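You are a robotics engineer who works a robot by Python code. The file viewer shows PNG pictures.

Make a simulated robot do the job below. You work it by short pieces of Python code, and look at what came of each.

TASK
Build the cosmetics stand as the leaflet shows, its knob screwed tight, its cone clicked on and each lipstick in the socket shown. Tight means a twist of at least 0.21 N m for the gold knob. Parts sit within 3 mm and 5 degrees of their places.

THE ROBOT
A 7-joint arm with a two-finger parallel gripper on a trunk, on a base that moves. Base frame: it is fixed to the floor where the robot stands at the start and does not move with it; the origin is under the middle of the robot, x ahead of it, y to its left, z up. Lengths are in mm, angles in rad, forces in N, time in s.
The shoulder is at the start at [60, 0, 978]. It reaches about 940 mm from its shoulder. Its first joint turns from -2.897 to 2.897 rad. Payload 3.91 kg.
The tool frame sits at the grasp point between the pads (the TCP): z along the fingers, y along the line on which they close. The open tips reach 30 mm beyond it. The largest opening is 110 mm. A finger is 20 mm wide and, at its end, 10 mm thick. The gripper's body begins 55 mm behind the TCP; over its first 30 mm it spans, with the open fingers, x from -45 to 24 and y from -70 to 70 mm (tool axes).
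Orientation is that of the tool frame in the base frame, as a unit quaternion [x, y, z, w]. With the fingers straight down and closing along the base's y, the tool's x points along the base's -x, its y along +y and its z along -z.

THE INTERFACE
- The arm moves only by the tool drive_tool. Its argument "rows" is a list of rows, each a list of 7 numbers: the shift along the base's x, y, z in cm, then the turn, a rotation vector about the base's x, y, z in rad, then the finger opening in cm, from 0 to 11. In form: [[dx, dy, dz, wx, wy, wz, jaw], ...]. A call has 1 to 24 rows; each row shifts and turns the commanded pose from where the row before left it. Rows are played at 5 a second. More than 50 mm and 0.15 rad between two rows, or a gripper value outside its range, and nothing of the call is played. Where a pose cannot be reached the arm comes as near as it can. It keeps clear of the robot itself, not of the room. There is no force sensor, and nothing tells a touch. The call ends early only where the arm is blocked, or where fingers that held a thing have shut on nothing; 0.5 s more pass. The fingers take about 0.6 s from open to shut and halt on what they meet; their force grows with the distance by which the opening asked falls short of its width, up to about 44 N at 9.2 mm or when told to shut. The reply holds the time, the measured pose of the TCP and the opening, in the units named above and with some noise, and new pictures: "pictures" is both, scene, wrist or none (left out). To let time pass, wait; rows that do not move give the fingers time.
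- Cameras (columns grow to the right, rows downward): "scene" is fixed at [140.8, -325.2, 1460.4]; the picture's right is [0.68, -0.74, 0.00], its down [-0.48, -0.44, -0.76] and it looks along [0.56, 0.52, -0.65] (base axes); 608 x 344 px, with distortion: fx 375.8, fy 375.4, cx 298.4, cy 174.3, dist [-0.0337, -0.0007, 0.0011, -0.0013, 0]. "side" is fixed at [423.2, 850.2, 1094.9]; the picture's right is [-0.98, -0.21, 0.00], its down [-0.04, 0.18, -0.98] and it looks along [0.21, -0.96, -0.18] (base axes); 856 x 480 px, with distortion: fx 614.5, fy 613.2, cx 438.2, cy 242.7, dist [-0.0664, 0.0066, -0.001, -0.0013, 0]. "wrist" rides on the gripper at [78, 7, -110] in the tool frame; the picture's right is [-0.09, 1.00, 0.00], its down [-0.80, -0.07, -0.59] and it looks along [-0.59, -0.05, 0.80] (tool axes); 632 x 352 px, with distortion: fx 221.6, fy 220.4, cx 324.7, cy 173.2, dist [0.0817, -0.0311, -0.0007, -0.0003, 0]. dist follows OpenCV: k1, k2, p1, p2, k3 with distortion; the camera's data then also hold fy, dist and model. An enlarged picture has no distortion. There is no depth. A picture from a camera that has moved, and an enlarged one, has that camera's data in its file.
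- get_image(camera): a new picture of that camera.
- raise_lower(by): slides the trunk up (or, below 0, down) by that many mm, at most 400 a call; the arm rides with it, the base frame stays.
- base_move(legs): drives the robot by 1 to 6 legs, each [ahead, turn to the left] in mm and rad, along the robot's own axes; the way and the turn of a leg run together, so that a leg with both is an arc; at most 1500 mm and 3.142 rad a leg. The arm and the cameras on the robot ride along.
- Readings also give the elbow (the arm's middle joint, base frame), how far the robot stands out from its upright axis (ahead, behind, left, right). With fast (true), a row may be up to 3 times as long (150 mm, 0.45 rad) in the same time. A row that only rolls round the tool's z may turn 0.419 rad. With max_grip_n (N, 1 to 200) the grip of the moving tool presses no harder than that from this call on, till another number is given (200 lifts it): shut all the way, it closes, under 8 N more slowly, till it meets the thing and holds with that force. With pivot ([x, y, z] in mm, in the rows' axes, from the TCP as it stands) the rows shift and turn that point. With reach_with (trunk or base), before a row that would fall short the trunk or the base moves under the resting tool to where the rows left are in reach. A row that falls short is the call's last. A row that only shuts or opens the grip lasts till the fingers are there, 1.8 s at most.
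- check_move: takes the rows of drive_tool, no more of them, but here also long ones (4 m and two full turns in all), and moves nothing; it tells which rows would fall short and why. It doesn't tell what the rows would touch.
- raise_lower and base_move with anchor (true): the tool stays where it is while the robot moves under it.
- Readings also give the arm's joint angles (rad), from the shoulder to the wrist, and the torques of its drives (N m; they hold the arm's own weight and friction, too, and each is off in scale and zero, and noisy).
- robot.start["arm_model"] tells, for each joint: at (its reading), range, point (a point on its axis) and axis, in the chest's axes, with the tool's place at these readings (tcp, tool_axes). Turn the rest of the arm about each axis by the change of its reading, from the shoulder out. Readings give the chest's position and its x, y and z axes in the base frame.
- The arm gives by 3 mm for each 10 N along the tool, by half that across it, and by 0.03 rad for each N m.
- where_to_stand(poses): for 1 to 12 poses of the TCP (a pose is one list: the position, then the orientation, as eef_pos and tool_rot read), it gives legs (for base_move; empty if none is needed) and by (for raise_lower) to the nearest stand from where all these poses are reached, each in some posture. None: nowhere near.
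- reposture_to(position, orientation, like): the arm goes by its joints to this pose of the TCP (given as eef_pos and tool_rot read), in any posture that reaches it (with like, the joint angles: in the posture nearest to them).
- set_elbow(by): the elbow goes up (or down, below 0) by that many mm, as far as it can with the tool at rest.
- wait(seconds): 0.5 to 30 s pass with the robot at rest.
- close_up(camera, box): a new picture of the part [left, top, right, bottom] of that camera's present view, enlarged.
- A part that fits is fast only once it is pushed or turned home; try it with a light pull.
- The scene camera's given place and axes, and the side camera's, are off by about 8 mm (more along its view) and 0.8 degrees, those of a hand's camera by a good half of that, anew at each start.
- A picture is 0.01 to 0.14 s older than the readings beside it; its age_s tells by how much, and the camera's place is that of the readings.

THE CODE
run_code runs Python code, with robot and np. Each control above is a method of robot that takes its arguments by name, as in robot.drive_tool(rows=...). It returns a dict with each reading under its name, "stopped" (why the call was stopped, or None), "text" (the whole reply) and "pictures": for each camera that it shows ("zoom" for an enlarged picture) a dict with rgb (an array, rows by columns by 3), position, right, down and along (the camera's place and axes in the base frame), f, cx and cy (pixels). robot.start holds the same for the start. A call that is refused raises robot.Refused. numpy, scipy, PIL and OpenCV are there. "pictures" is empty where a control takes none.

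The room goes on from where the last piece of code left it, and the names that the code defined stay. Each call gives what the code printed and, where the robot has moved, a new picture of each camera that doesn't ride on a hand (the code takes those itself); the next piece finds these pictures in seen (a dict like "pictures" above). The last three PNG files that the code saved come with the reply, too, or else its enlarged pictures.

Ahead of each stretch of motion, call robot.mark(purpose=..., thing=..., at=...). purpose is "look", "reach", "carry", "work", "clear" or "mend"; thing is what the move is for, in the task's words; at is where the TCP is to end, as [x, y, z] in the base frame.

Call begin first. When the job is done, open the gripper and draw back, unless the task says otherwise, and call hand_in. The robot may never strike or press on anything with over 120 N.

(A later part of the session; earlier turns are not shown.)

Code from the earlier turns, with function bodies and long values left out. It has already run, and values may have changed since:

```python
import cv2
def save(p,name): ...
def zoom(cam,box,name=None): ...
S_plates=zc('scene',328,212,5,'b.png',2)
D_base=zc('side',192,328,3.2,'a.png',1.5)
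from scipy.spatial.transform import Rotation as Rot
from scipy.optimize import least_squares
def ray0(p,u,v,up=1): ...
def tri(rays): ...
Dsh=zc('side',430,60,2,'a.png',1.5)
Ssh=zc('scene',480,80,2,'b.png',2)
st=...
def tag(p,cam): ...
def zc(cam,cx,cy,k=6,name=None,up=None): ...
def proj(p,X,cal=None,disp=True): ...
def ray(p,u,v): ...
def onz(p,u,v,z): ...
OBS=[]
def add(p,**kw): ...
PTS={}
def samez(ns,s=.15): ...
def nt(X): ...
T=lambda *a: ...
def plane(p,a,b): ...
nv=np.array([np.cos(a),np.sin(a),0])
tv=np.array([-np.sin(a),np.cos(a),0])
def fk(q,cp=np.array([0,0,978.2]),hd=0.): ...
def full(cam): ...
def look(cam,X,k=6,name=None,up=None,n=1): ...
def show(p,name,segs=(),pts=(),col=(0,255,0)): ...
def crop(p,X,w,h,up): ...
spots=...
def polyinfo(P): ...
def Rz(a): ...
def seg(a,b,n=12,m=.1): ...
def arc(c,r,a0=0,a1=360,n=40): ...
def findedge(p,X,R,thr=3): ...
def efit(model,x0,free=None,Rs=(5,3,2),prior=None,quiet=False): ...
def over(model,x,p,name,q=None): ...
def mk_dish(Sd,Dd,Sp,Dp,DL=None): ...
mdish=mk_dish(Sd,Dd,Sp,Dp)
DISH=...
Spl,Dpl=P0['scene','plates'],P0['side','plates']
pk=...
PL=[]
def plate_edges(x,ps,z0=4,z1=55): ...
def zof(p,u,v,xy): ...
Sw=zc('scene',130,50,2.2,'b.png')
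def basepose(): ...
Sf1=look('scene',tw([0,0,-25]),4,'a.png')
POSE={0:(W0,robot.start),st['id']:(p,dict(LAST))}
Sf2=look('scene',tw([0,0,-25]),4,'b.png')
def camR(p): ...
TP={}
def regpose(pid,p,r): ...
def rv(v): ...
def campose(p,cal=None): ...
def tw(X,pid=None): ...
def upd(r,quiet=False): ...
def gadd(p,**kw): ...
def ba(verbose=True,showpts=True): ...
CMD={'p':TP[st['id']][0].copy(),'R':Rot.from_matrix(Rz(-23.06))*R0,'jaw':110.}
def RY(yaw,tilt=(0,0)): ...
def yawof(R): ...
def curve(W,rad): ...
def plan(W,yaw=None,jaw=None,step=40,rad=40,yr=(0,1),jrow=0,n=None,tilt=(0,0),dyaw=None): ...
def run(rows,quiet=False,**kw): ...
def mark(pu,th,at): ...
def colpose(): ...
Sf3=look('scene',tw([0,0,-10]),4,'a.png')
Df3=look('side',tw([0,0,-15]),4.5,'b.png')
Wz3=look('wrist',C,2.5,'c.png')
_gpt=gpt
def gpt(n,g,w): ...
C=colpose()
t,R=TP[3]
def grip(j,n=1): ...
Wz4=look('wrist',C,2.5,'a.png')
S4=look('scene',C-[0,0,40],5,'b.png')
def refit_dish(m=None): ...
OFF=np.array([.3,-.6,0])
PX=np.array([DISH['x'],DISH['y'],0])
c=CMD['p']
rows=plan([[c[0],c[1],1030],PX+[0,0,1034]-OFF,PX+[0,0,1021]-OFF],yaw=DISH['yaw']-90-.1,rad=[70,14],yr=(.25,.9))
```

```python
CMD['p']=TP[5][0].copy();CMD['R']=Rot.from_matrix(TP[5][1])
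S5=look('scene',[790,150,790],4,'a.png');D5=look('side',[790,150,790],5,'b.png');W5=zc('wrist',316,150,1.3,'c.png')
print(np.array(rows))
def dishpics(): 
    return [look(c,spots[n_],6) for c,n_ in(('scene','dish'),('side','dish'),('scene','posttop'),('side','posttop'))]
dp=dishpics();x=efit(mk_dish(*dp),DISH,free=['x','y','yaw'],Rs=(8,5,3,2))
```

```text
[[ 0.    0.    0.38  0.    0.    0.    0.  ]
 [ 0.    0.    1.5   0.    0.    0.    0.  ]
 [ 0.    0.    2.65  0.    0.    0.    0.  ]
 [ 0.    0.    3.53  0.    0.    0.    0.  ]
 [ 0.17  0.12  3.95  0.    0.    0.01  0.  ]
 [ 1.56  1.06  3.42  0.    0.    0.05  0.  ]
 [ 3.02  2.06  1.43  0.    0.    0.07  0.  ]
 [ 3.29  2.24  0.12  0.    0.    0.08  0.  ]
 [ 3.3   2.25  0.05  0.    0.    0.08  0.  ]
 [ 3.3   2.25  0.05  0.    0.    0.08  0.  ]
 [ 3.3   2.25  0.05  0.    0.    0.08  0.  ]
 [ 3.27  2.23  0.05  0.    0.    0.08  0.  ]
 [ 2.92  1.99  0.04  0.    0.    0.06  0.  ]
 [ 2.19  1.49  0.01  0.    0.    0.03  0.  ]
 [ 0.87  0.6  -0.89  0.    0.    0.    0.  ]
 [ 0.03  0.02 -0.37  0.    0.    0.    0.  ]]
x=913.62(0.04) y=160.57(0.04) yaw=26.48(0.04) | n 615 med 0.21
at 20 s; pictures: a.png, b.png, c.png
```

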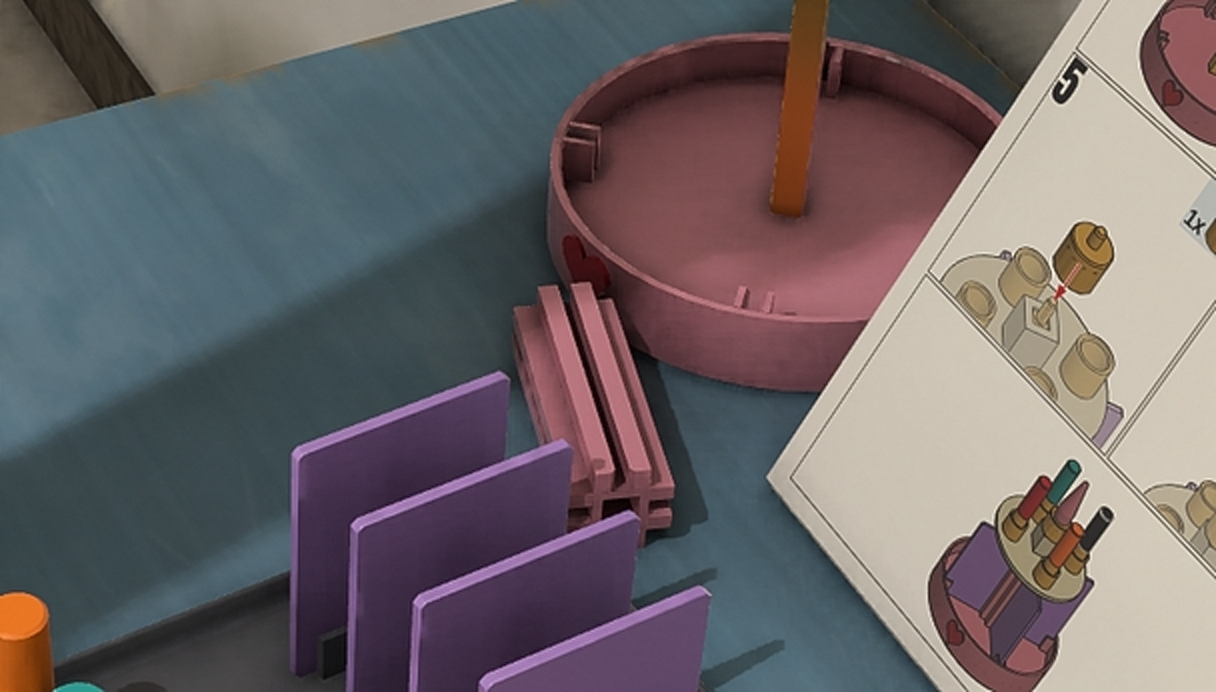

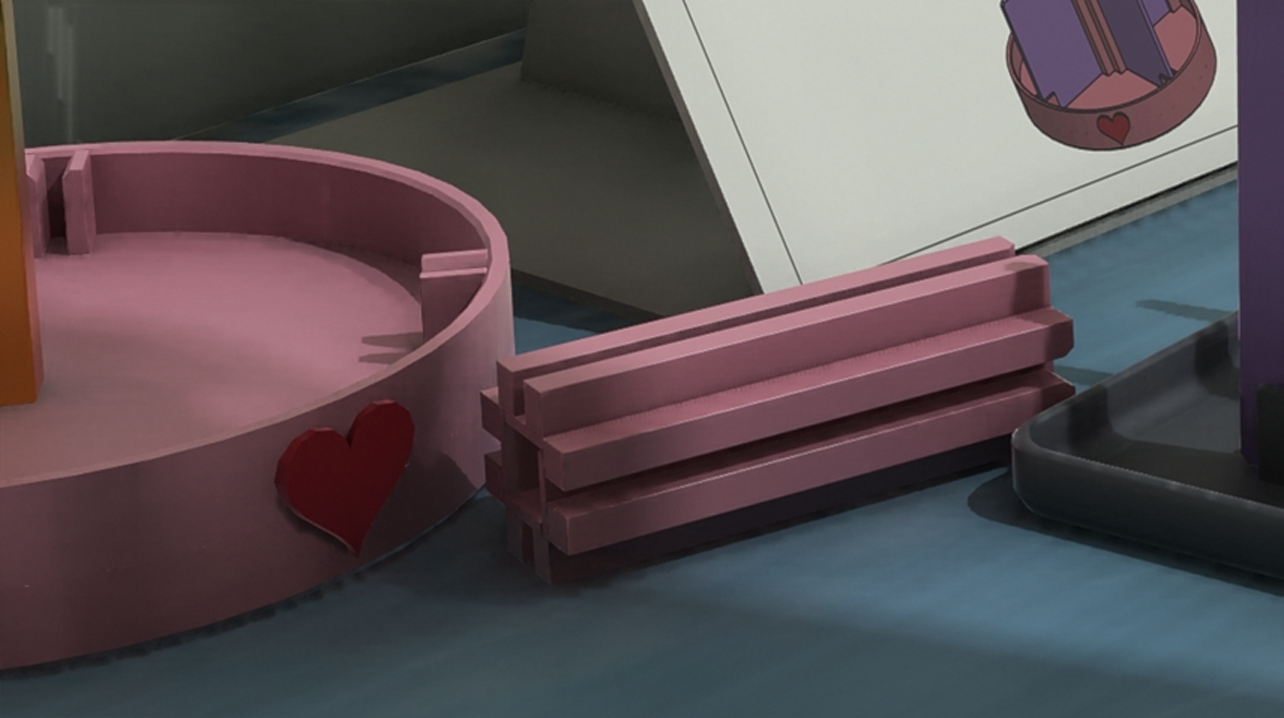

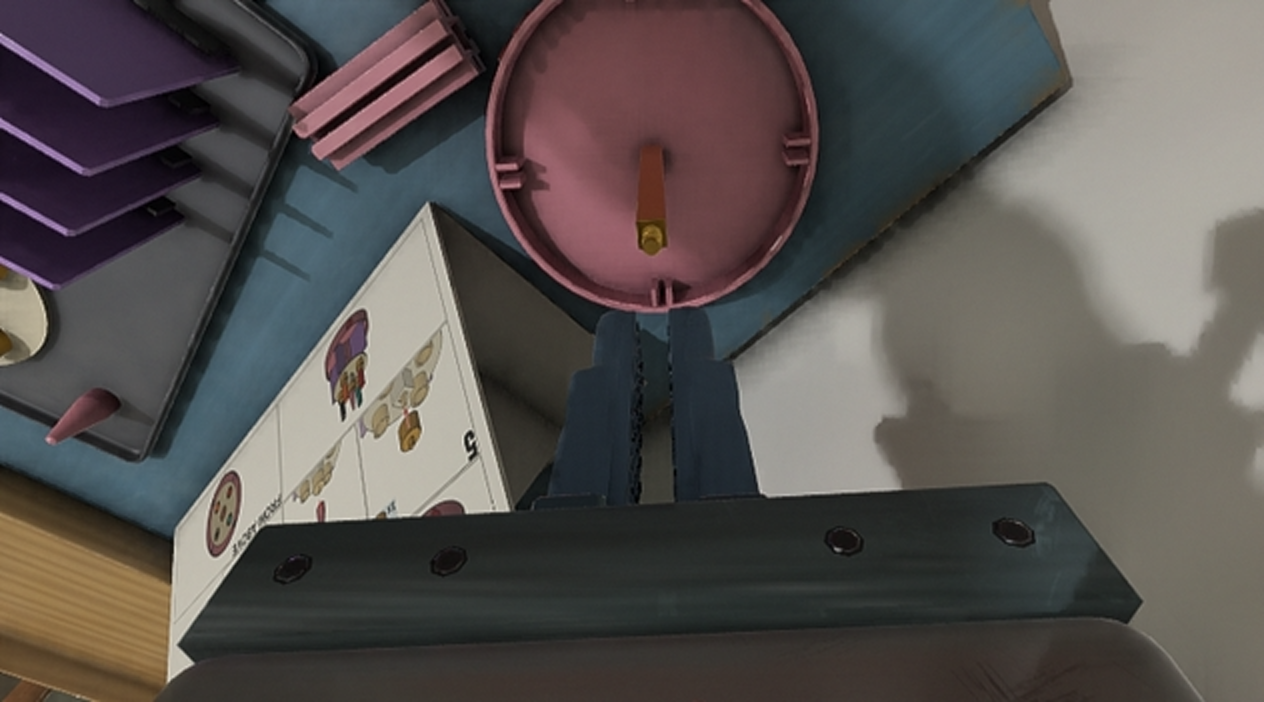

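```python
def hidden(o,X,occ,eps=.25):
    h=np.zeros(len(X),bool)
    for R,t,lo,hi in occ:
        a=(X-t)@R;d=(o-t)@R-a;d[np.abs(d)<1e-9]=1e-9
        t1=(np.array(lo)+eps-a)/d;t2=(np.array(hi)-eps-a)/d
        tn=np.minimum(t1,t2).max(1);tf=np.maximum(t1,t2).min(1);h|=(tn<tf)&(tf>0)&(tn<1)
    return h
def gboxes(w,m=0):
    B=[([-10.5,w/2,-44],[10.5,w/2+10,30]),([-11.5,w/2,-55],[11.5,w/2+17,3]),([-10.5,-w/2-10,-44],[10.5,-w/2,30]),([-11.5,-w/2-17,-55],[11.5,-w/2,3]),
       ([-24,-57,-102],[24,57,-55]),([-45,-18,-104],[-24,18,-62]),([-34,-34,-170],[34,34,-102])]
    return [(np.array(a)-m,np.array(b)+m) for a,b in B]
def gocc(pid=None,m=1.2):
    pid=st['id'] if pid is None else pid;t,R=TP[pid];return [(R,t,a,b) for a,b in gboxes(POSE[pid][1]['gripper_width'],m)]
def plate_pose(x): return Rz(x['yaw'])@rv(np.radians([x['lean'],x.get('pitch',0),0])),np.array([x['x'],x['y'],x['z']])
def ofit(obj,R,t,pics,occ=(),Rs=(6,4,2.5,1.5),dof=(1,1,1,1,1,1),quiet=False,thr=4,wt=None):
    dof=np.array(dof,bool)
    for Rr in Rs:
        D=[];oc=list(occ)+[(R,t,a,b) for a,b in obj['boxes']]
        for p in pics:
            o=campose(p)[0];k=max(1,p['f']/np.linalg.norm(o-t)/3)
            for E in (obj['edges']((o-t)@R) if callable(obj['edges']) else obj['edges']):
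                X=E@R.T+t;vis=~hidden(o,X,oc)
                if vis.sum()<2: continue
                e,n,ok=findedge(p,X,Rr*k,thr);ok&=vis
                if ok.any(): D.append((p,E[ok],e[ok],n[ok]/k*(wt or {}).get(p['cam'],1)))
        DD=[(p,*[np.concatenate([d[i] for d in D if d[0] is p]) for i in(1,2,3)]) for p in pics if any(d[0] is p for d in D)]
        def pose(v):
            u=np.zeros(6);u[dof]=v;return rv(np.radians(u[3:]))@R,t+u[:3]
        def res(v):
            R2,t2=pose(v);return np.concatenate([((proj(p,E@R2.T+t2,disp=False)-e)*n).sum(1) for p,E,e,n in DD]+[v*.03])
        s=least_squares(res,np.zeros(dof.sum()),loss='cauchy',f_scale=.4);R,t=pose(s.x)
    if not quiet: print('t',t,'ypr',Rot.from_matrix(R).as_euler('zyx',degrees=True),'sd',np.sqrt(np.diag(np.linalg.pinv(s.jac.T@s.jac))),'n',[len(d[1]) for d in DD],'med',round(float(np.median(np.abs(s.fun))),2))
    global VIS;VIS={id(p):E@R.T+t for p,E,e,n in DD}
    return R,t
def showfit(p,name,q=None):
    q=q or p;im=show(q,None)
    for uv in proj(q,VIS.get(id(p),np.zeros((0,3)))): cv2.circle(im,tuple(int(round(a*16)) for a in uv),20,(0,255,0),-1,cv2.LINE_AA,4)
    if name: save(im,name)
    return im
def colobj(a=17.9,b=9.45,s=2.9,H=99.7):
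    B=[([-b,-b,0],[b,b,H]),([-a,s,0],[a,b,H]),([-a,-b,0],[a,-s,H]),([s,-a,0],[b,a,H]),([-b,-a,0],[-s,a,H])];E=[]
    for k in range(4):
        for m in(1,-1):
            e=[seg([a,m*b,0],[a,m*b,H],22,.04),seg([a,m*s,0],[a,m*s,H],22,.04)]
            for z in(0,H): e+=[seg([a,m*b,z],[b,m*b,z],4,.2),seg([a,m*b,z],[a,m*(s+1),z],3,.25)]
            E+=[q@Rz(90*k).T for q in e]
    return dict(boxes=B,edges=E)
COL=colobj()
# refit plates with the new calibration
for i,(a,b,c,d) in enumerate(pk):
    A,_=T((Spl,*a),(Dpl,*b));B,_=T((Spl,*c),(Dpl,*d));m=(A+B)/2;x=dict(PL[i]);x.update(x=m[0],y=m[1],z=m[2])
    PL[i]=efit(lambda x:plate_edges(x,[Spl,Dpl]),x,Rs=(3,2,1.5))
pocc=lambda L:[(*plate_pose(PL[i]),[-38.5,-3,-100],[38.5,3,1]) for i in L]
A,e=T((S5,538,287),(D5,541,389));B,e2=T((S5,593,475),(D5,1047,264));print(A,e,B,e2)
u=B-A;u[2]=0;u/=np.linalg.norm(u);Z=np.array([0,0,1.]);Rc=np.stack([Z,np.cross(u,Z),u],1);tc=A-Rc@[17.9,9.45,0];print(u,tc)
W5b=look('wrist',tc+50*u,3)
Rc,tc=ofit(COL,Rc,tc,[S5,D5,W5b],pocc(range(4)));print(Rc,tc+99.7*Rc[:,2])
showfit(S5,'a.png');showfit(D5,'b.png');showfit(W5b,'c.png')
print(gpt,robot.get_image(camera='wrist').keys())
```

```text
x=652.14(0.06) y=124.47(0.08) z=863.44(0.04) yaw=-18.03(0.15) lean=1.65(0.29) L=74.70(0.16) th=4.14(0.16) | n 135 med 0.1
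x=641.03(0.06) y=90.22(0.07) z=863.47(0.04) yaw=-17.96(0.14) lean=1.89(0.27) L=74.75(0.15) th=4.02(0.15) | n 135 med 0.07
x=629.95(0.06) y=55.96(0.07) z=863.49(0.04) yaw=-17.92(0.13) lean=1.93(0.27) L=74.79(0.15) th=4.03(0.14) | n 133 med 0.06
x=618.83(0.07) y=21.72(0.07) z=863.49(0.04) yaw=-17.91(0.17) lean=1.98(0.30) L=74.74(0.17) th=4.00(0.14) | n 133 med 0.1
[792.72 183.79 796.71] [0.11 0.11] [729.59 107.66 796.15] [0.31 0.31]
[-0.64 -0.77  0.  ] [799.99 177.75 778.81]
t [801.01 177.03 777.99] ypr [ 90.28 -39.47  90.01] sd [0.07 0.1  0.08 0.16 0.18 0.09] n [83, 253, 205] med 0.44
[[-0.   -0.77 -0.64]
 [ 0.    0.64 -0.77]
 [ 1.   -0.   -0.  ]] [737.63 100.07 777.98]
<function gpt at 0x7f68dd00b4c0> dict_keys(['stopped', 'text', 'taken', 'pictures'])
at 20 s; pictures: a.png, b.png, c.png
```

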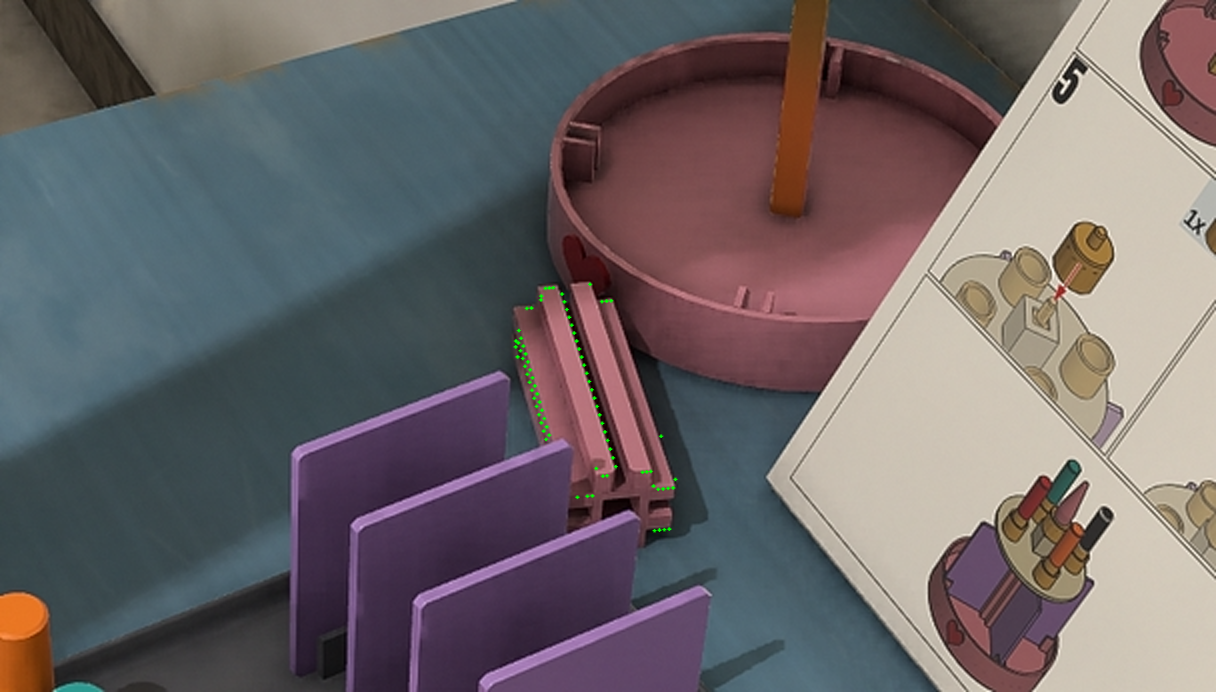

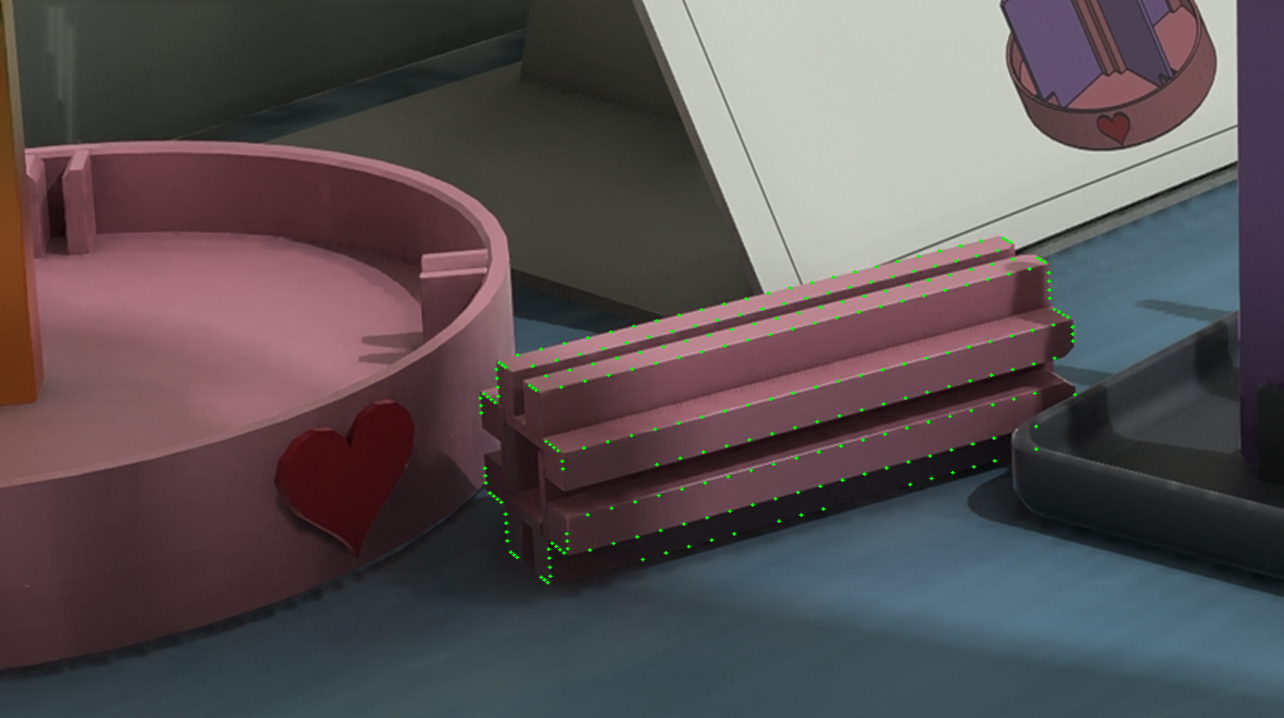

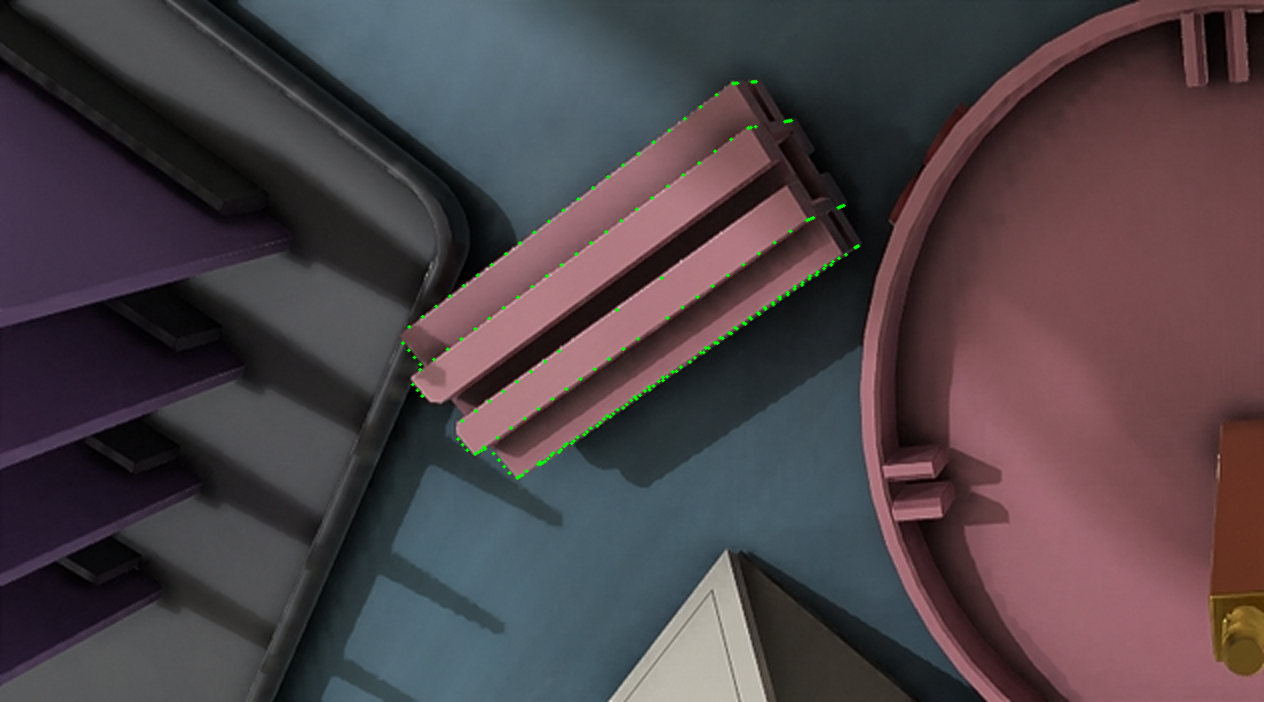

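```python
u=Rc[:,2].copy();u[2]=0;u/=np.linalg.norm(u);v=np.cross(u,Z)
rimuv=[(215,0),(330,90),(420,165),(452,200),(467,245),(455,290),(420,375),(360,500),(280,690)]
rim=np.array([onz(W5b,*q,772) for q in rimuv]);print(np.c_[(rim-tc)@u,(rim-tc)@v])
print('rim z',T((W5b,447,235),(D5,1020,432)))
# camera housing corners
print('cam corner',(T((Sf1,166,89),(Sf1,166,89))[0]*0) if 0 else '')
def trit(*a):
    rs=[]
    for p,uu,vv in a:
        o,d=ray(p,uu,vv);t,R=TP[p['pid']];rs.append(((o-t)@R,d@R))
    return tri(rs)
print(trit((Sw,596,594),(Sf1,167,89),(Sf2,223,94)))
for q in [(510,525),(596,594),(645,537),(555,472)]:
    o,d=ray(Sw,*q);t,R=TP[0];o=(o-t)@R;d=d@R;print(o+d*(0-o[1])/d[1])
def grid(a,b,c,n,m):
    a,b,c=map(np.array,(a,b,c));return np.array([a+i*(b-a)+j*(c-a) for i in np.linspace(0,1,n) for j in np.linspace(0,1,m)])
LBL=T((S_plates,855,117),(D_base,1152,467))[0];LTL=T((Ssh,433,389),(Dsh,29,504))[0];print(LBL,LTL)
ENV={'leaflet':grid(LBL,LTL,LBL+PTS['lf_TR']-LTL,80,60),'rim':np.concatenate([seg(a,b,15,0) for a,b in zip(rim[:-1],rim[1:])]),
 'dish':np.concatenate([arc(PX+[0,0,z],91,n=200) for z in(765,780,795)]),'post':seg(PX+[0,0,777],PX+[0,0,919.4],60,0),
 'wall':grid(915*nv+200*tv+760*Z,915*nv+800*tv+760*Z,915*nv+200*tv+1300*Z,80,80)}
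for i in range(4):
    R,t=plate_pose(PL[i]);ENV['plate%d'%i]=grid([-37.5,0,0],[37.5,0,0],[-37.5,0,-99],30,30)@R.T+t
def clear(t,R,w,skip=(),lim=30):
    out={};B=dict(zip(['tip+','fing+','tip-','fing-','body','back','neck','cam','arm','wrist'],gboxes(w)+[([60,-14,-148],[116,30,-92]),([30,-8,-135],[80,18,-108]),([-60,-60,-245],[60,60,-165])]))
    for k,P in ENV.items():
        if k in skip: continue
        Q=(P-t)@R;d={n:np.linalg.norm(np.maximum(np.maximum(np.array(a)-Q,Q-b),0),axis=1).min() for n,(a,b) in B.items()};n=min(d,key=d.get)
        if d[n]<lim: out[k]=(n,round(float(d[n]),1))
    zs={n:min((t+R@np.where(m,a,b))[2] for m in np.ndindex(2,2,2)) for n,(a,b) in B.items()};n=min(zs,key=zs.get)
    if zs[n]-760<lim: out['table']=(n,round(float(zs[n]-760),1))
    return out
def colgrasp(al,s,dep=10):
    a=np.radians(al);zt=-u*np.sin(a)-Z*np.cos(a);xt=-u*np.cos(a)+Z*np.sin(a);R=np.stack([xt,np.cross(zt,xt),zt],1)
    return tc+s*u-(30-dep)*zt,R
Rc0=np.stack([Z,v,u],1)
def colplace(tg,Rg,zb,az=116.5):
    Rn=Rz(az);return PX+[0,0,zb]+Rn@Rc0.T@(tg-tc),Rn@Rc0.T@Rg
for al in(20,25,30,35,40):
  for s in(45,52):
    tg,Rg=colgrasp(al,s);print(al,s,clear(tg,Rg,46),'||',clear(*colplace(tg,Rg,776.6),46,['post']))
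```

```text
[[ 90.73  83.36]
 [ 82.33  60.9 ]
 [ 76.05  41.67]
 [ 75.    33.42]
 [ 78.94  25.38]
 [ 88.61  20.12]
 [110.46  11.09]
 [147.34  -2.31]
 [208.7  -27.1 ]]
rim z (array([726.72, 132.53, 773.08]), array([0.62, 0.62]))
cam corner 
(array([  88.24,   -0.7 , -108.32]), array([0.14, 0.21, 0.33]))
[ 103.9     0.   -138.18]
[  88.15    0.   -107.92]
[  69.45    0.   -118.56]
[  87.85    0.   -147.73]
[796.7   82.49 765.22] [ 931.9    22.01 1025.69]
20 45 {'leaflet': ('fing+', 29.3), 'rim': ('tip-', 19.7), 'dish': ('tip+', 21.4), 'plate0': ('body', 18.7), 'table': ('tip+', 5.0)} || {'dish': ('body', 29.7), 'table': ('cam', -9.1)}
20 52 {'leaflet': ('fing+', 27.2), 'rim': ('tip-', 13.2), 'dish': ('tip+', 26.9), 'plate0': ('body', 12.1), 'plate1': ('back', 27.3), 'table': ('tip+', 5.0)} || {'table': ('cam', -2.1)}
25 45 {'leaflet': ('fing+', 28.3), 'rim': ('tip-', 19.2), 'dish': ('tip+', 20.8), 'plate0': ('body', 9.2), 'plate1': ('back', 24.1), 'table': ('tip+', 4.5)} || {'table': ('cam', 3.8)}
25 52 {'leaflet': ('fing+', 26.4), 'rim': ('tip-', 12.9), 'dish': ('tip+', 26.4), 'plate0': ('body', 2.9), 'plate1': ('back', 19.7), 'table': ('tip+', 4.5)} || {'table': ('cam', 10.8)}
30 45 {'leaflet': ('fing+', 27.4), 'rim': ('tip-', 18.5), 'dish': ('tip+', 20.2), 'plate0': ('body', 0.0), 'plate1': ('back', 17.9), 'table': ('tip+', 4.1)} || {'table': ('cam', 17.1)}
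30 52 {'leaflet': ('fing+', 25.5), 'rim': ('tip-', 12.4), 'dish': ('tip+', 25.8), 'plate0': ('body', 0.0), 'plate1': ('neck', 12.4), 'table': ('tip+', 4.1)} || {'table': ('cam', 24.1)}
35 45 {'leaflet': ('fing+', 26.4), 'rim': ('fing-', 17.2), 'dish': ('tip+', 19.7), 'plate0': ('body', 0.0), 'plate1': ('neck', 7.0), 'table': ('tip+', 3.8)} || {}
35 52 {'leaflet': ('fing+', 24.6), 'rim': ('tip-', 11.8), 'dish': ('tip+', 25.4), 'plate0': ('body', 0.0), 'plate1': ('neck', 1.3), 'plate2': ('back', 28.2), 'table': ('tip+', 3.8)} || {}
40 45 {'leaflet': ('fing+', 25.6), 'rim': ('fing-', 15.5), 'dish': ('tip+', 19.4), 'plate0': ('body', 0.0), 'plate1': ('neck', 0.0), 'plate2': ('wrist', 18.5), 'plate3': ('wrist', 21.4), 'table': ('tip+', 3.6)} || {}
40 52 {'leaflet': ('fing+', 23.8), 'rim': ('tip-', 11.0), 'dish': ('tip+', 25.1), 'plate0': ('body', 0.0), 'plate1': ('neck', 0.0), 'plate2': ('neck', 15.5), 'plate3': ('wrist', 18.4), 'table': ('tip+', 3.6)} || {}
at 20 s; pictures: none, as the robot has not moved
```

```python
Sf5=look('scene',tw([0,0,-25]),5,'a.png');Df5=look('side',tw([0,0,-30]),4.2,'b.png');Wp5=look('wrist',PX+[0,0,880],4,'c.png')
def planR(W,R=None,jaw=None,step=40,rad=40,yr=(0,1),jrow=0,start=None,wmax=.148):
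    p0,Ra=start or (CMD['p'],CMD['R']);P,s=curve([p0]+list(W),rad);L=s[-1]
    if R is not None and not isinstance(R,Rot): R=Rot.from_matrix(R)
    w=np.zeros(3) if R is None else (R*Ra.inv()).as_rotvec()
    def prof(tt):
        v=np.sin(np.clip(np.minimum(tt,1-tt)/.3,0,1)*np.pi/2)**1.3;u=np.r_[0,np.cumsum(v)];return u/max(u[-1],1e-9)
    for N in range(2,80):
        t=np.linspace(0,1,N+1);tt=(t[1:]+t[:-1])/2
        Q=np.stack([np.interp(prof(tt)*L,s,P[:,k]) for k in range(3)],1);f=prof((tt-yr[0])/(yr[1]-yr[0]))
        d=np.diff(Q,axis=0);dw=np.diff(f)[:,None]*w
        if f[-1]>.99 and np.linalg.norm(d,axis=1).max()<=step and np.linalg.norm(dw,axis=1).max()<=wmax: break
    return [[*map(float,d[i]/10),*map(float,dw[i]),float((CMD['jaw'] if jaw is None or i<jrow else jaw)/10)] for i in range(N)]
def poses(rows,start=None):
    p,R=start or (CMD['p'],CMD['R']);o=[]
    for q in rows: p=p+np.array(q[:3])*10;R=Rot.from_rotvec(q[3:6])*R;o.append((p,R.as_matrix()))
    return o
tg,Rg=colgrasp(22,47)
rows=planR([tg+[0,0,175]-14*u,tg+[0,0,42]-3*u],Rg,jaw=50,rad=80,yr=(0,.75),step=36)
for p,R in poses(rows): print(p,clear(p,R,50))
th,Rh=colplace(tg,Rg,925);ts,_=colplace(tg,Rg,776.6);print(th,ts)
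def big(a,b): return [*map(float,(b[0]-a[0])/10),*map(float,Rot.from_matrix(b[1]@a[1].T).as_rotvec()),3.]
seq=[(CMD['p'],CMD['R'].as_matrix()),(tg+[0,0,150],Rg),(tg,Rg),(tg+[0,0,130],Rg),(th,Rh),(ts,Rh)]
print(robot.check_move(rows=[big(a,b) for a,b in zip(seq[:-1],seq[1:])])['text'])
```

```text
[ 913.28  161.52 1020.31] {}
[ 904.32  160.49 1017.14] {}
[ 888.71  158.71 1011.62] {}
[ 868.35  156.39 1004.43] {}
[846.33 153.87 996.5 ] {}
[825.22 151.31 986.46] {}
[806.28 148.74 972.79] {}
[790.92 146.27 955.2 ] {}
[779.91 144.03 934.57] {}
[773.48 142.1  912.05] {}
[770.91 140.48 888.72] {}
[769.77 139.1  867.07] {}
[768.9  138.04 850.48] {}
[768.4  137.43 840.95] {'dish': ('tip+', 28.4)}
[768.27 137.28 838.54] {'dish': ('tip+', 26.7)}
[905.31 177.22 979.49] [905.31 177.22 831.09]
every row is in reach
at 20 s; pictures: scene, side, a.png, b.png, c.png
```

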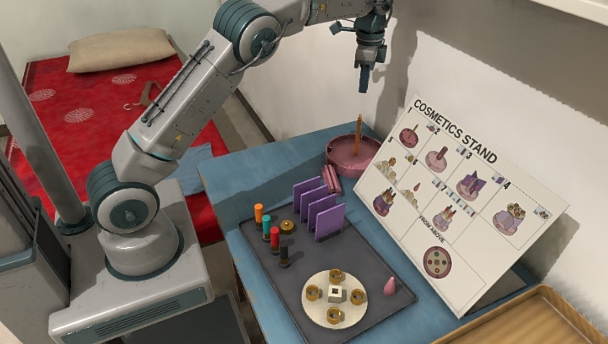

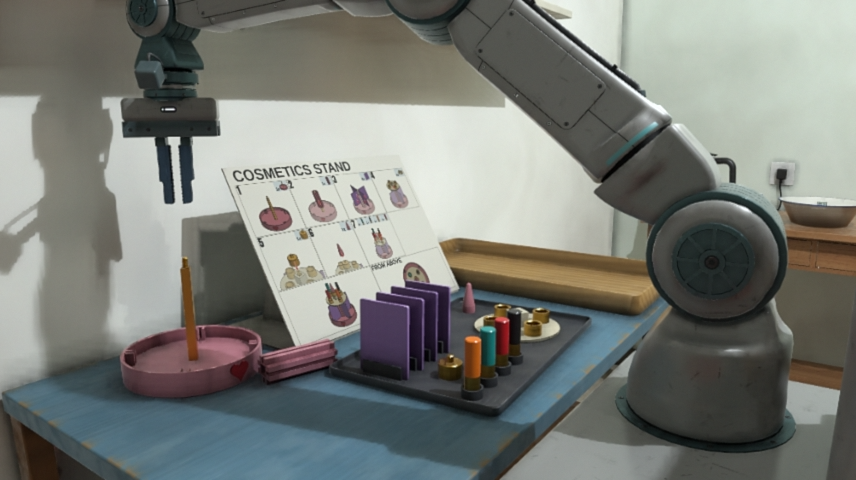

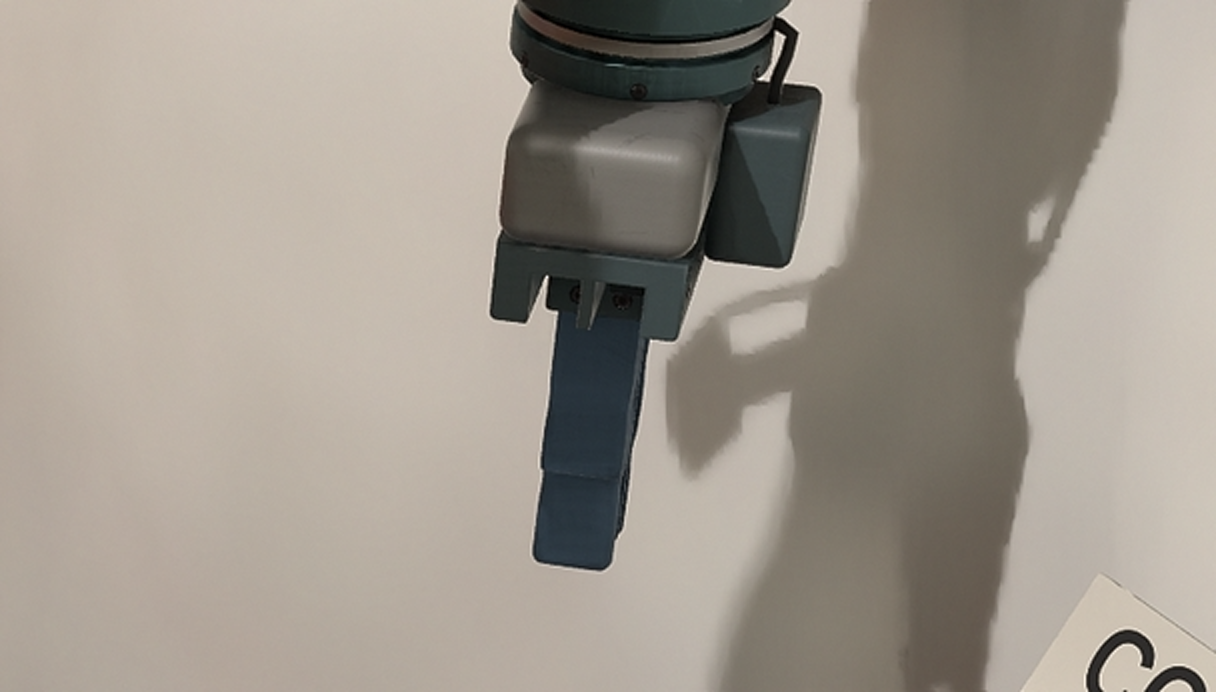

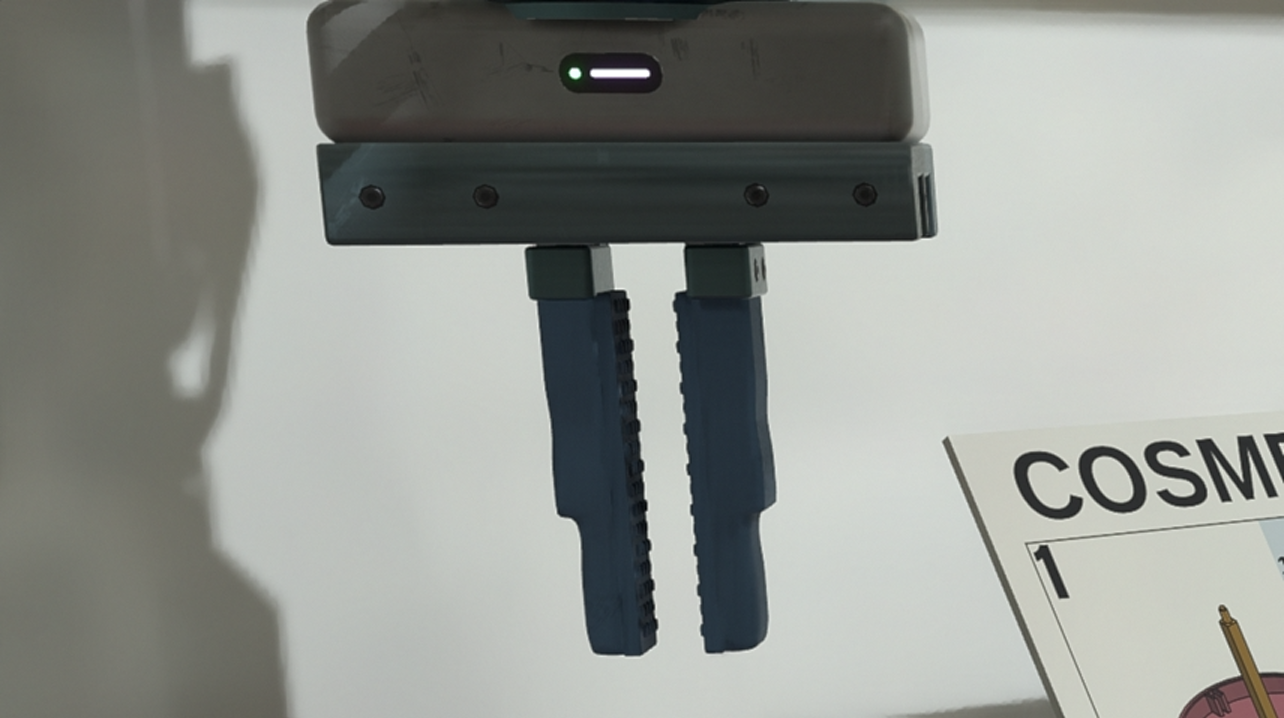

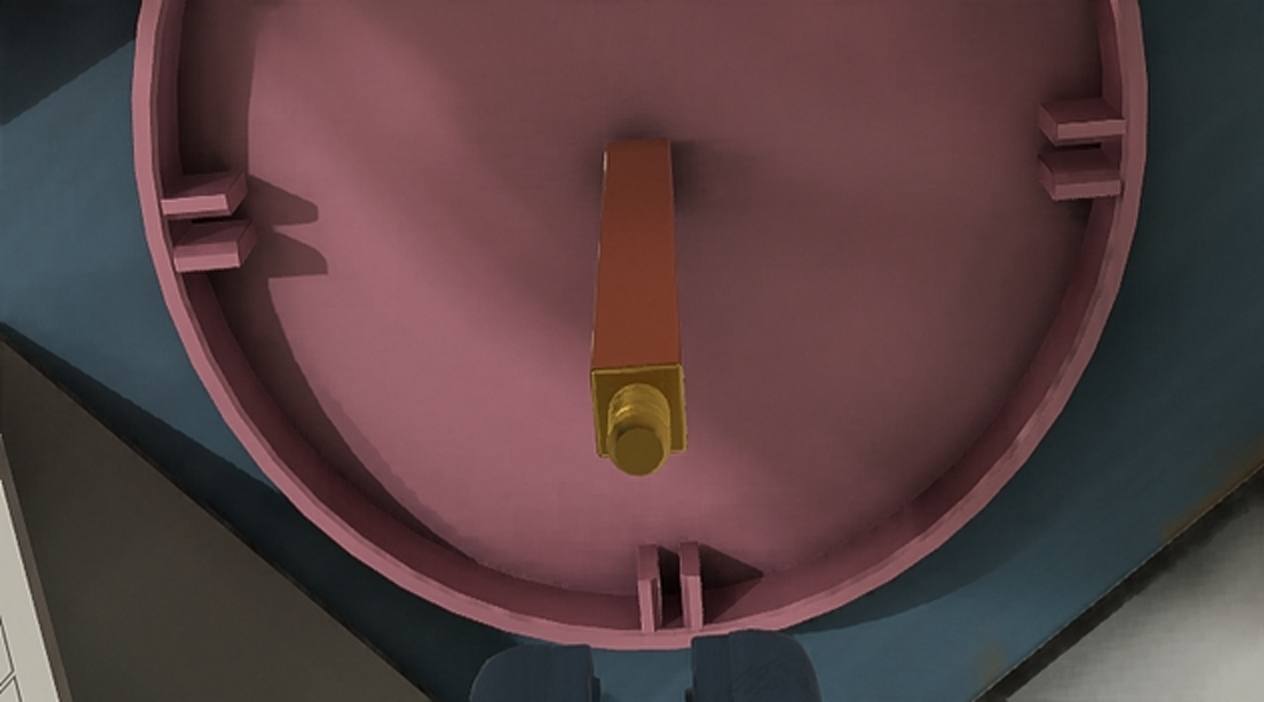

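```python
gadd(Sf5,fMm=(623,301,2));gadd(Df5,s4=(372,197),s3=(486,196),s2=(757,195),s1=(865,194),led=(575,73));add(Wp5,post=(639,451))
gadd(W5,s1=(292,568),s2=(448,560),s3=(844,540),s4=(1014,531));add(W5b,lf_bl=(713,591))
add(Df5,lf_tl=(1025,543))
ba(True,False);print(PTS['post']);refit_dish();PX=np.array([DISH['x'],DISH['y'],0])
Rc,tc=ofit(COL,Rc,tc,[S5,D5,W5b],pocc(range(4)),Rs=(2.5,1.5))
u=Rc[:,2].copy();u[2]=0;u/=np.linalg.norm(u);v=np.cross(u,Z);Rc0=np.stack([Z,v,u],1)
CMD['p']=TP[5][0].copy();CMD['R']=Rot.from_matrix(TP[5][1])
tg,Rg=colgrasp(22,47)
rows=planR([tg+[0,0,185]-14*u,tg+[0,0,42]-3*u],Rg,jaw=50,rad=80,yr=(0,.75),step=36)
mark('mend','column',tg);r=run(rows)
S6=look('scene',tg+[0,0,30],3.2,'a.png');D6=look('side',tg+[0,0,50],3.2,'b.png');W6=look('wrist',tc+50*u,2,'c.png')
Rc6,tc6=ofit(COL,Rc,tc,[W6],gocc(),dof=(1,1,0,0,0,1));t,R=TP[6];print((tc6+47*Rc6[:,2]-t)@R,R.T@Rc6,Rot.from_matrix(R@Rg.T).as_rotvec()*57.3)
```

```text
scene [-5.17  0.28 -5.85  5.08 -0.16 -0.45] +- [0.81 0.75 0.78 0.9  1.04 0.83]
side [ -1.46   2.36  -4.2  -11.75  -0.52   2.88] +- [0.84 0.88 0.73 1.07 1.05 0.8 ]
wrist [-1.27 -0.85 -4.78 -0.53  6.44 -8.48] +- [0.1  0.21 0.29 1.1  0.9  1.  ]
{'sx': 23.29, 'sy1': 46.01, 'sy2': 25.23, 'sz': -64.11, 'fx': 5.5, 'fy': 16.51, 'fz': -48.67, 'lx': 24.61, 'ly': 6.51, 'lz': -88.04}
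[0, 1, 2, 3, 4, 5]
[[-0.1  -0.21  0.09 -0.64  0.1  -0.49]
 [ 0.47  0.1   0.08  0.1   0.04 -0.42]
 [ 0.    0.15 -0.25  0.29 -0.7   0.05]
 [ 0.4   0.07  0.27 -0.01  1.16  0.68]
 [-0.2  -0.11 -0.31 -0.05 -0.52  0.12]
 [-0.54 -0.03  0.11  0.79 -0.02  0.26]]
res side 0 sockF [0.08 2.25]
res side 3 tMp [-5.44  1.08]
[914.26 160.76 918.93]
x=914.33(0.04) y=160.64(0.05) yaw=26.24(0.07) h=5.85(0.03) zf=775.89(0.14) zr=793.89(0.04) Ro=90.56(0.06) Ri=90.57(0.09) rr=73.87(0.08) wo=5.41(0.11) zt=794.28(0.07) wi=2.13(0.12) | n 680 med 0.2
t [800.9  177.94 777.74] ypr [ 90.18 -39.5   89.92] sd [0.07 0.08 0.08 0.14 0.17 0.08] n [210, 250, 239] med 0.35
t 23.7 pos [767.6 138.2 835.6] yaw,ty,tx [-127.46  -13.76   17.5 ] w 49.7 stop None
  q [0.171, 0.559, 0.202, 1.946, 0.487, 0.593, 1.457] tau [-0.25, -18.25, 1.14, -5.84, 0.2, 0.07, -0.01] elbow [487.4, 145.8, 1284.2] chest [232.1, 290.7, 978.1]
  mean pose [767.53 138.51 835.69] [-127.46  -13.82   17.49] id 6
  cmd [768.15 138.2  838.28] -127.39 rows 15
t [800.6  178.48 777.74] ypr [ 90.18 -39.44  89.92] sd [0.12 0.11 0.13] n [113] med 0.23
[-17.32   0.26  55.47] [[ 0.38 -0.   -0.93]
 [-0.01 -1.    0.  ]
 [-0.93  0.   -0.38]] [ 0.2  -0.01 -0.08]
at 24 s; pictures: scene, side, a.png, b.png, c.png
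```

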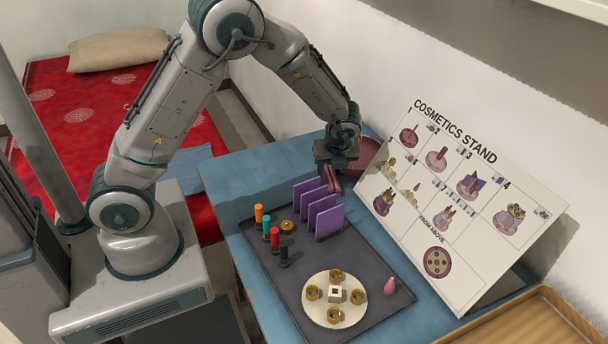

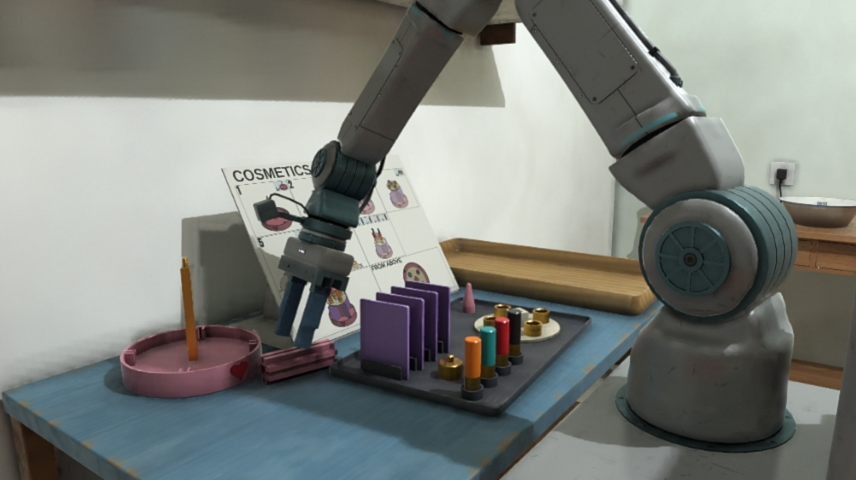

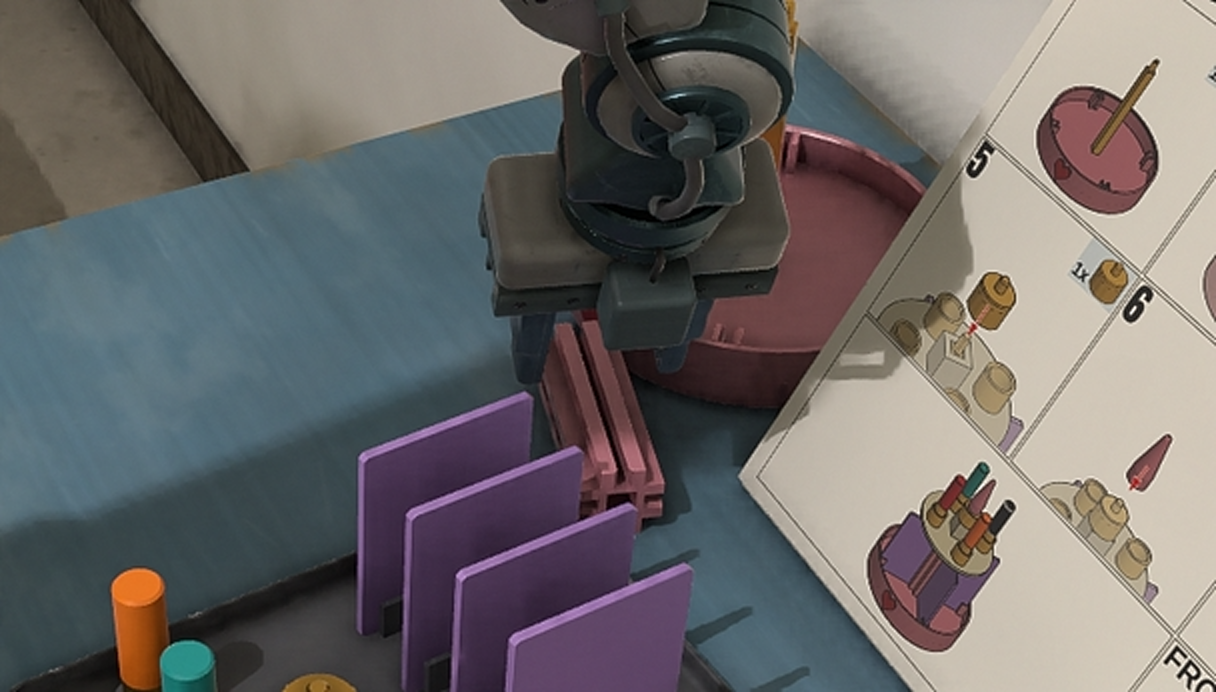

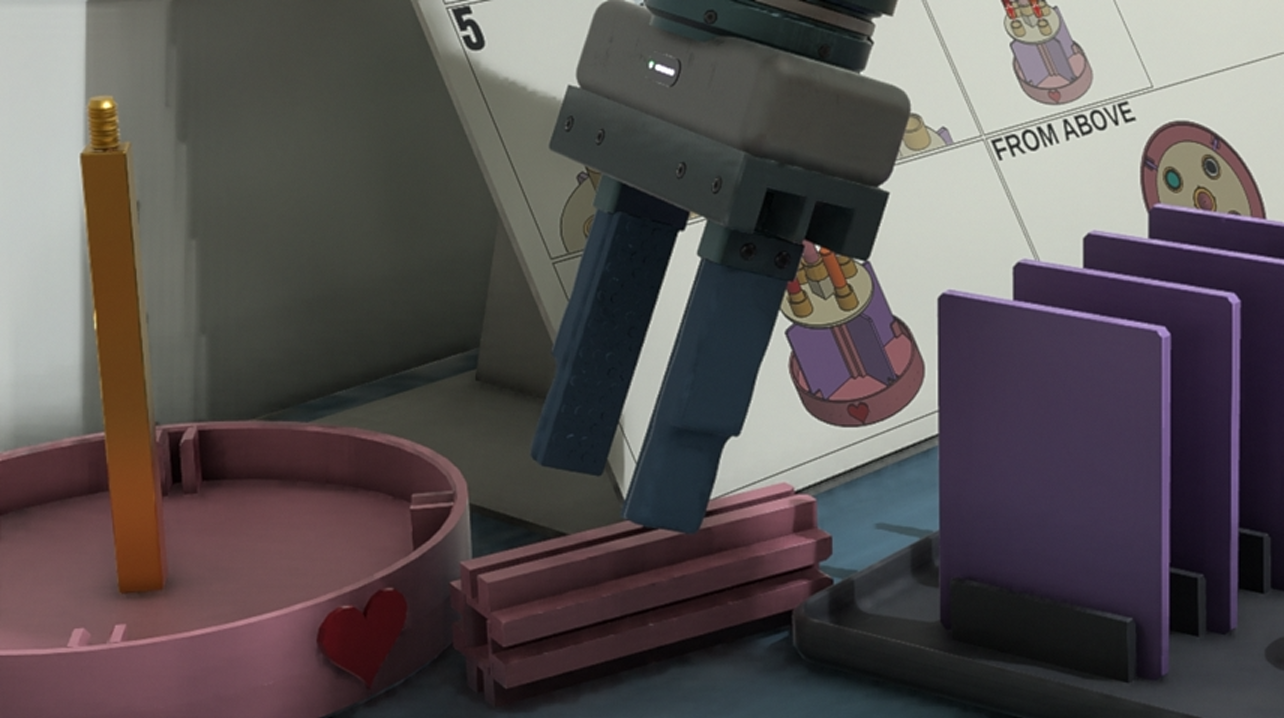

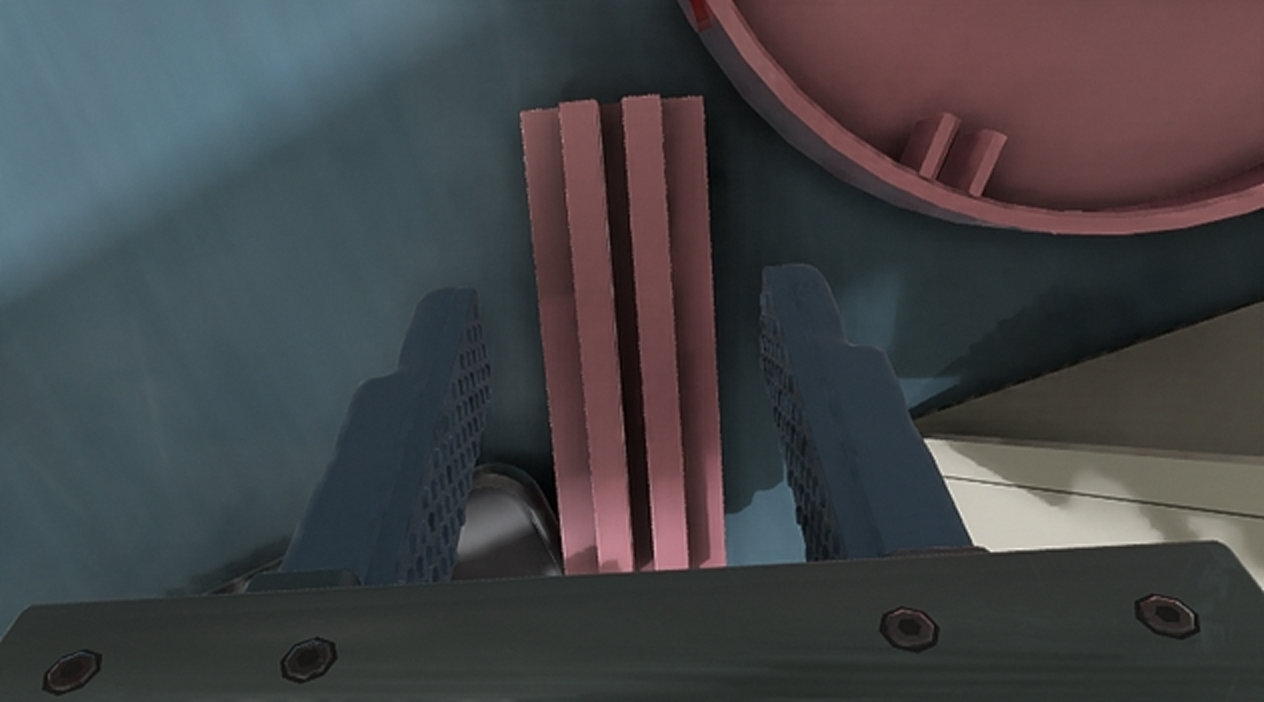

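```python
CMD['p']=TP[6][0].copy()
rows=planR([tg+[-.2,.3,0]],step=16)+grip(0,2)
r=run(rows,max_grip_n=200)
W7=look('wrist',tc+50*u,2.5,'a.png');D7=look('side',tg+[0,0,20],4,'b.png')
Rc7,tc7=ofit(COL,Rc,tc,[W7,D7],gocc());t,R=TP[7];HELD=(R.T@Rc7,(tc7-t)@R);print(HELD)
```

```text
t 25.6 pos [765.9 136.6 800.5] yaw,ty,tx [-127.43  -13.81   17.65] w 35.3 stop None
  q [0.209, 0.637, 0.243, 1.957, 0.487, 0.51, 1.419] tau [-0.04, -19.21, 1.86, -5.75, 0.23, -0.01, -0.03] elbow [500.7, 126.6, 1262.5] chest [232.1, 290.6, 978.2]
  mean pose [765.32 136.45 799.53] [-127.44  -13.74   17.6 ] id 7
  cmd [766.04 136.19 796.28] -127.39 rows 6
t [800.4  179.14 778.14] ypr [ 90.12 -39.46  89.94] sd [0.12 0.16 0.1  0.24 0.26 0.17] n [57, 174] med 0.29
(array([[ 0.38, -0.  , -0.93],
       [-0.01, -1.  ,  0.  ],
       [-0.93,  0.01, -0.38]]), array([43.09, -0.03, 40.67]))
at 26 s; pictures: scene, side, a.png, b.png
```

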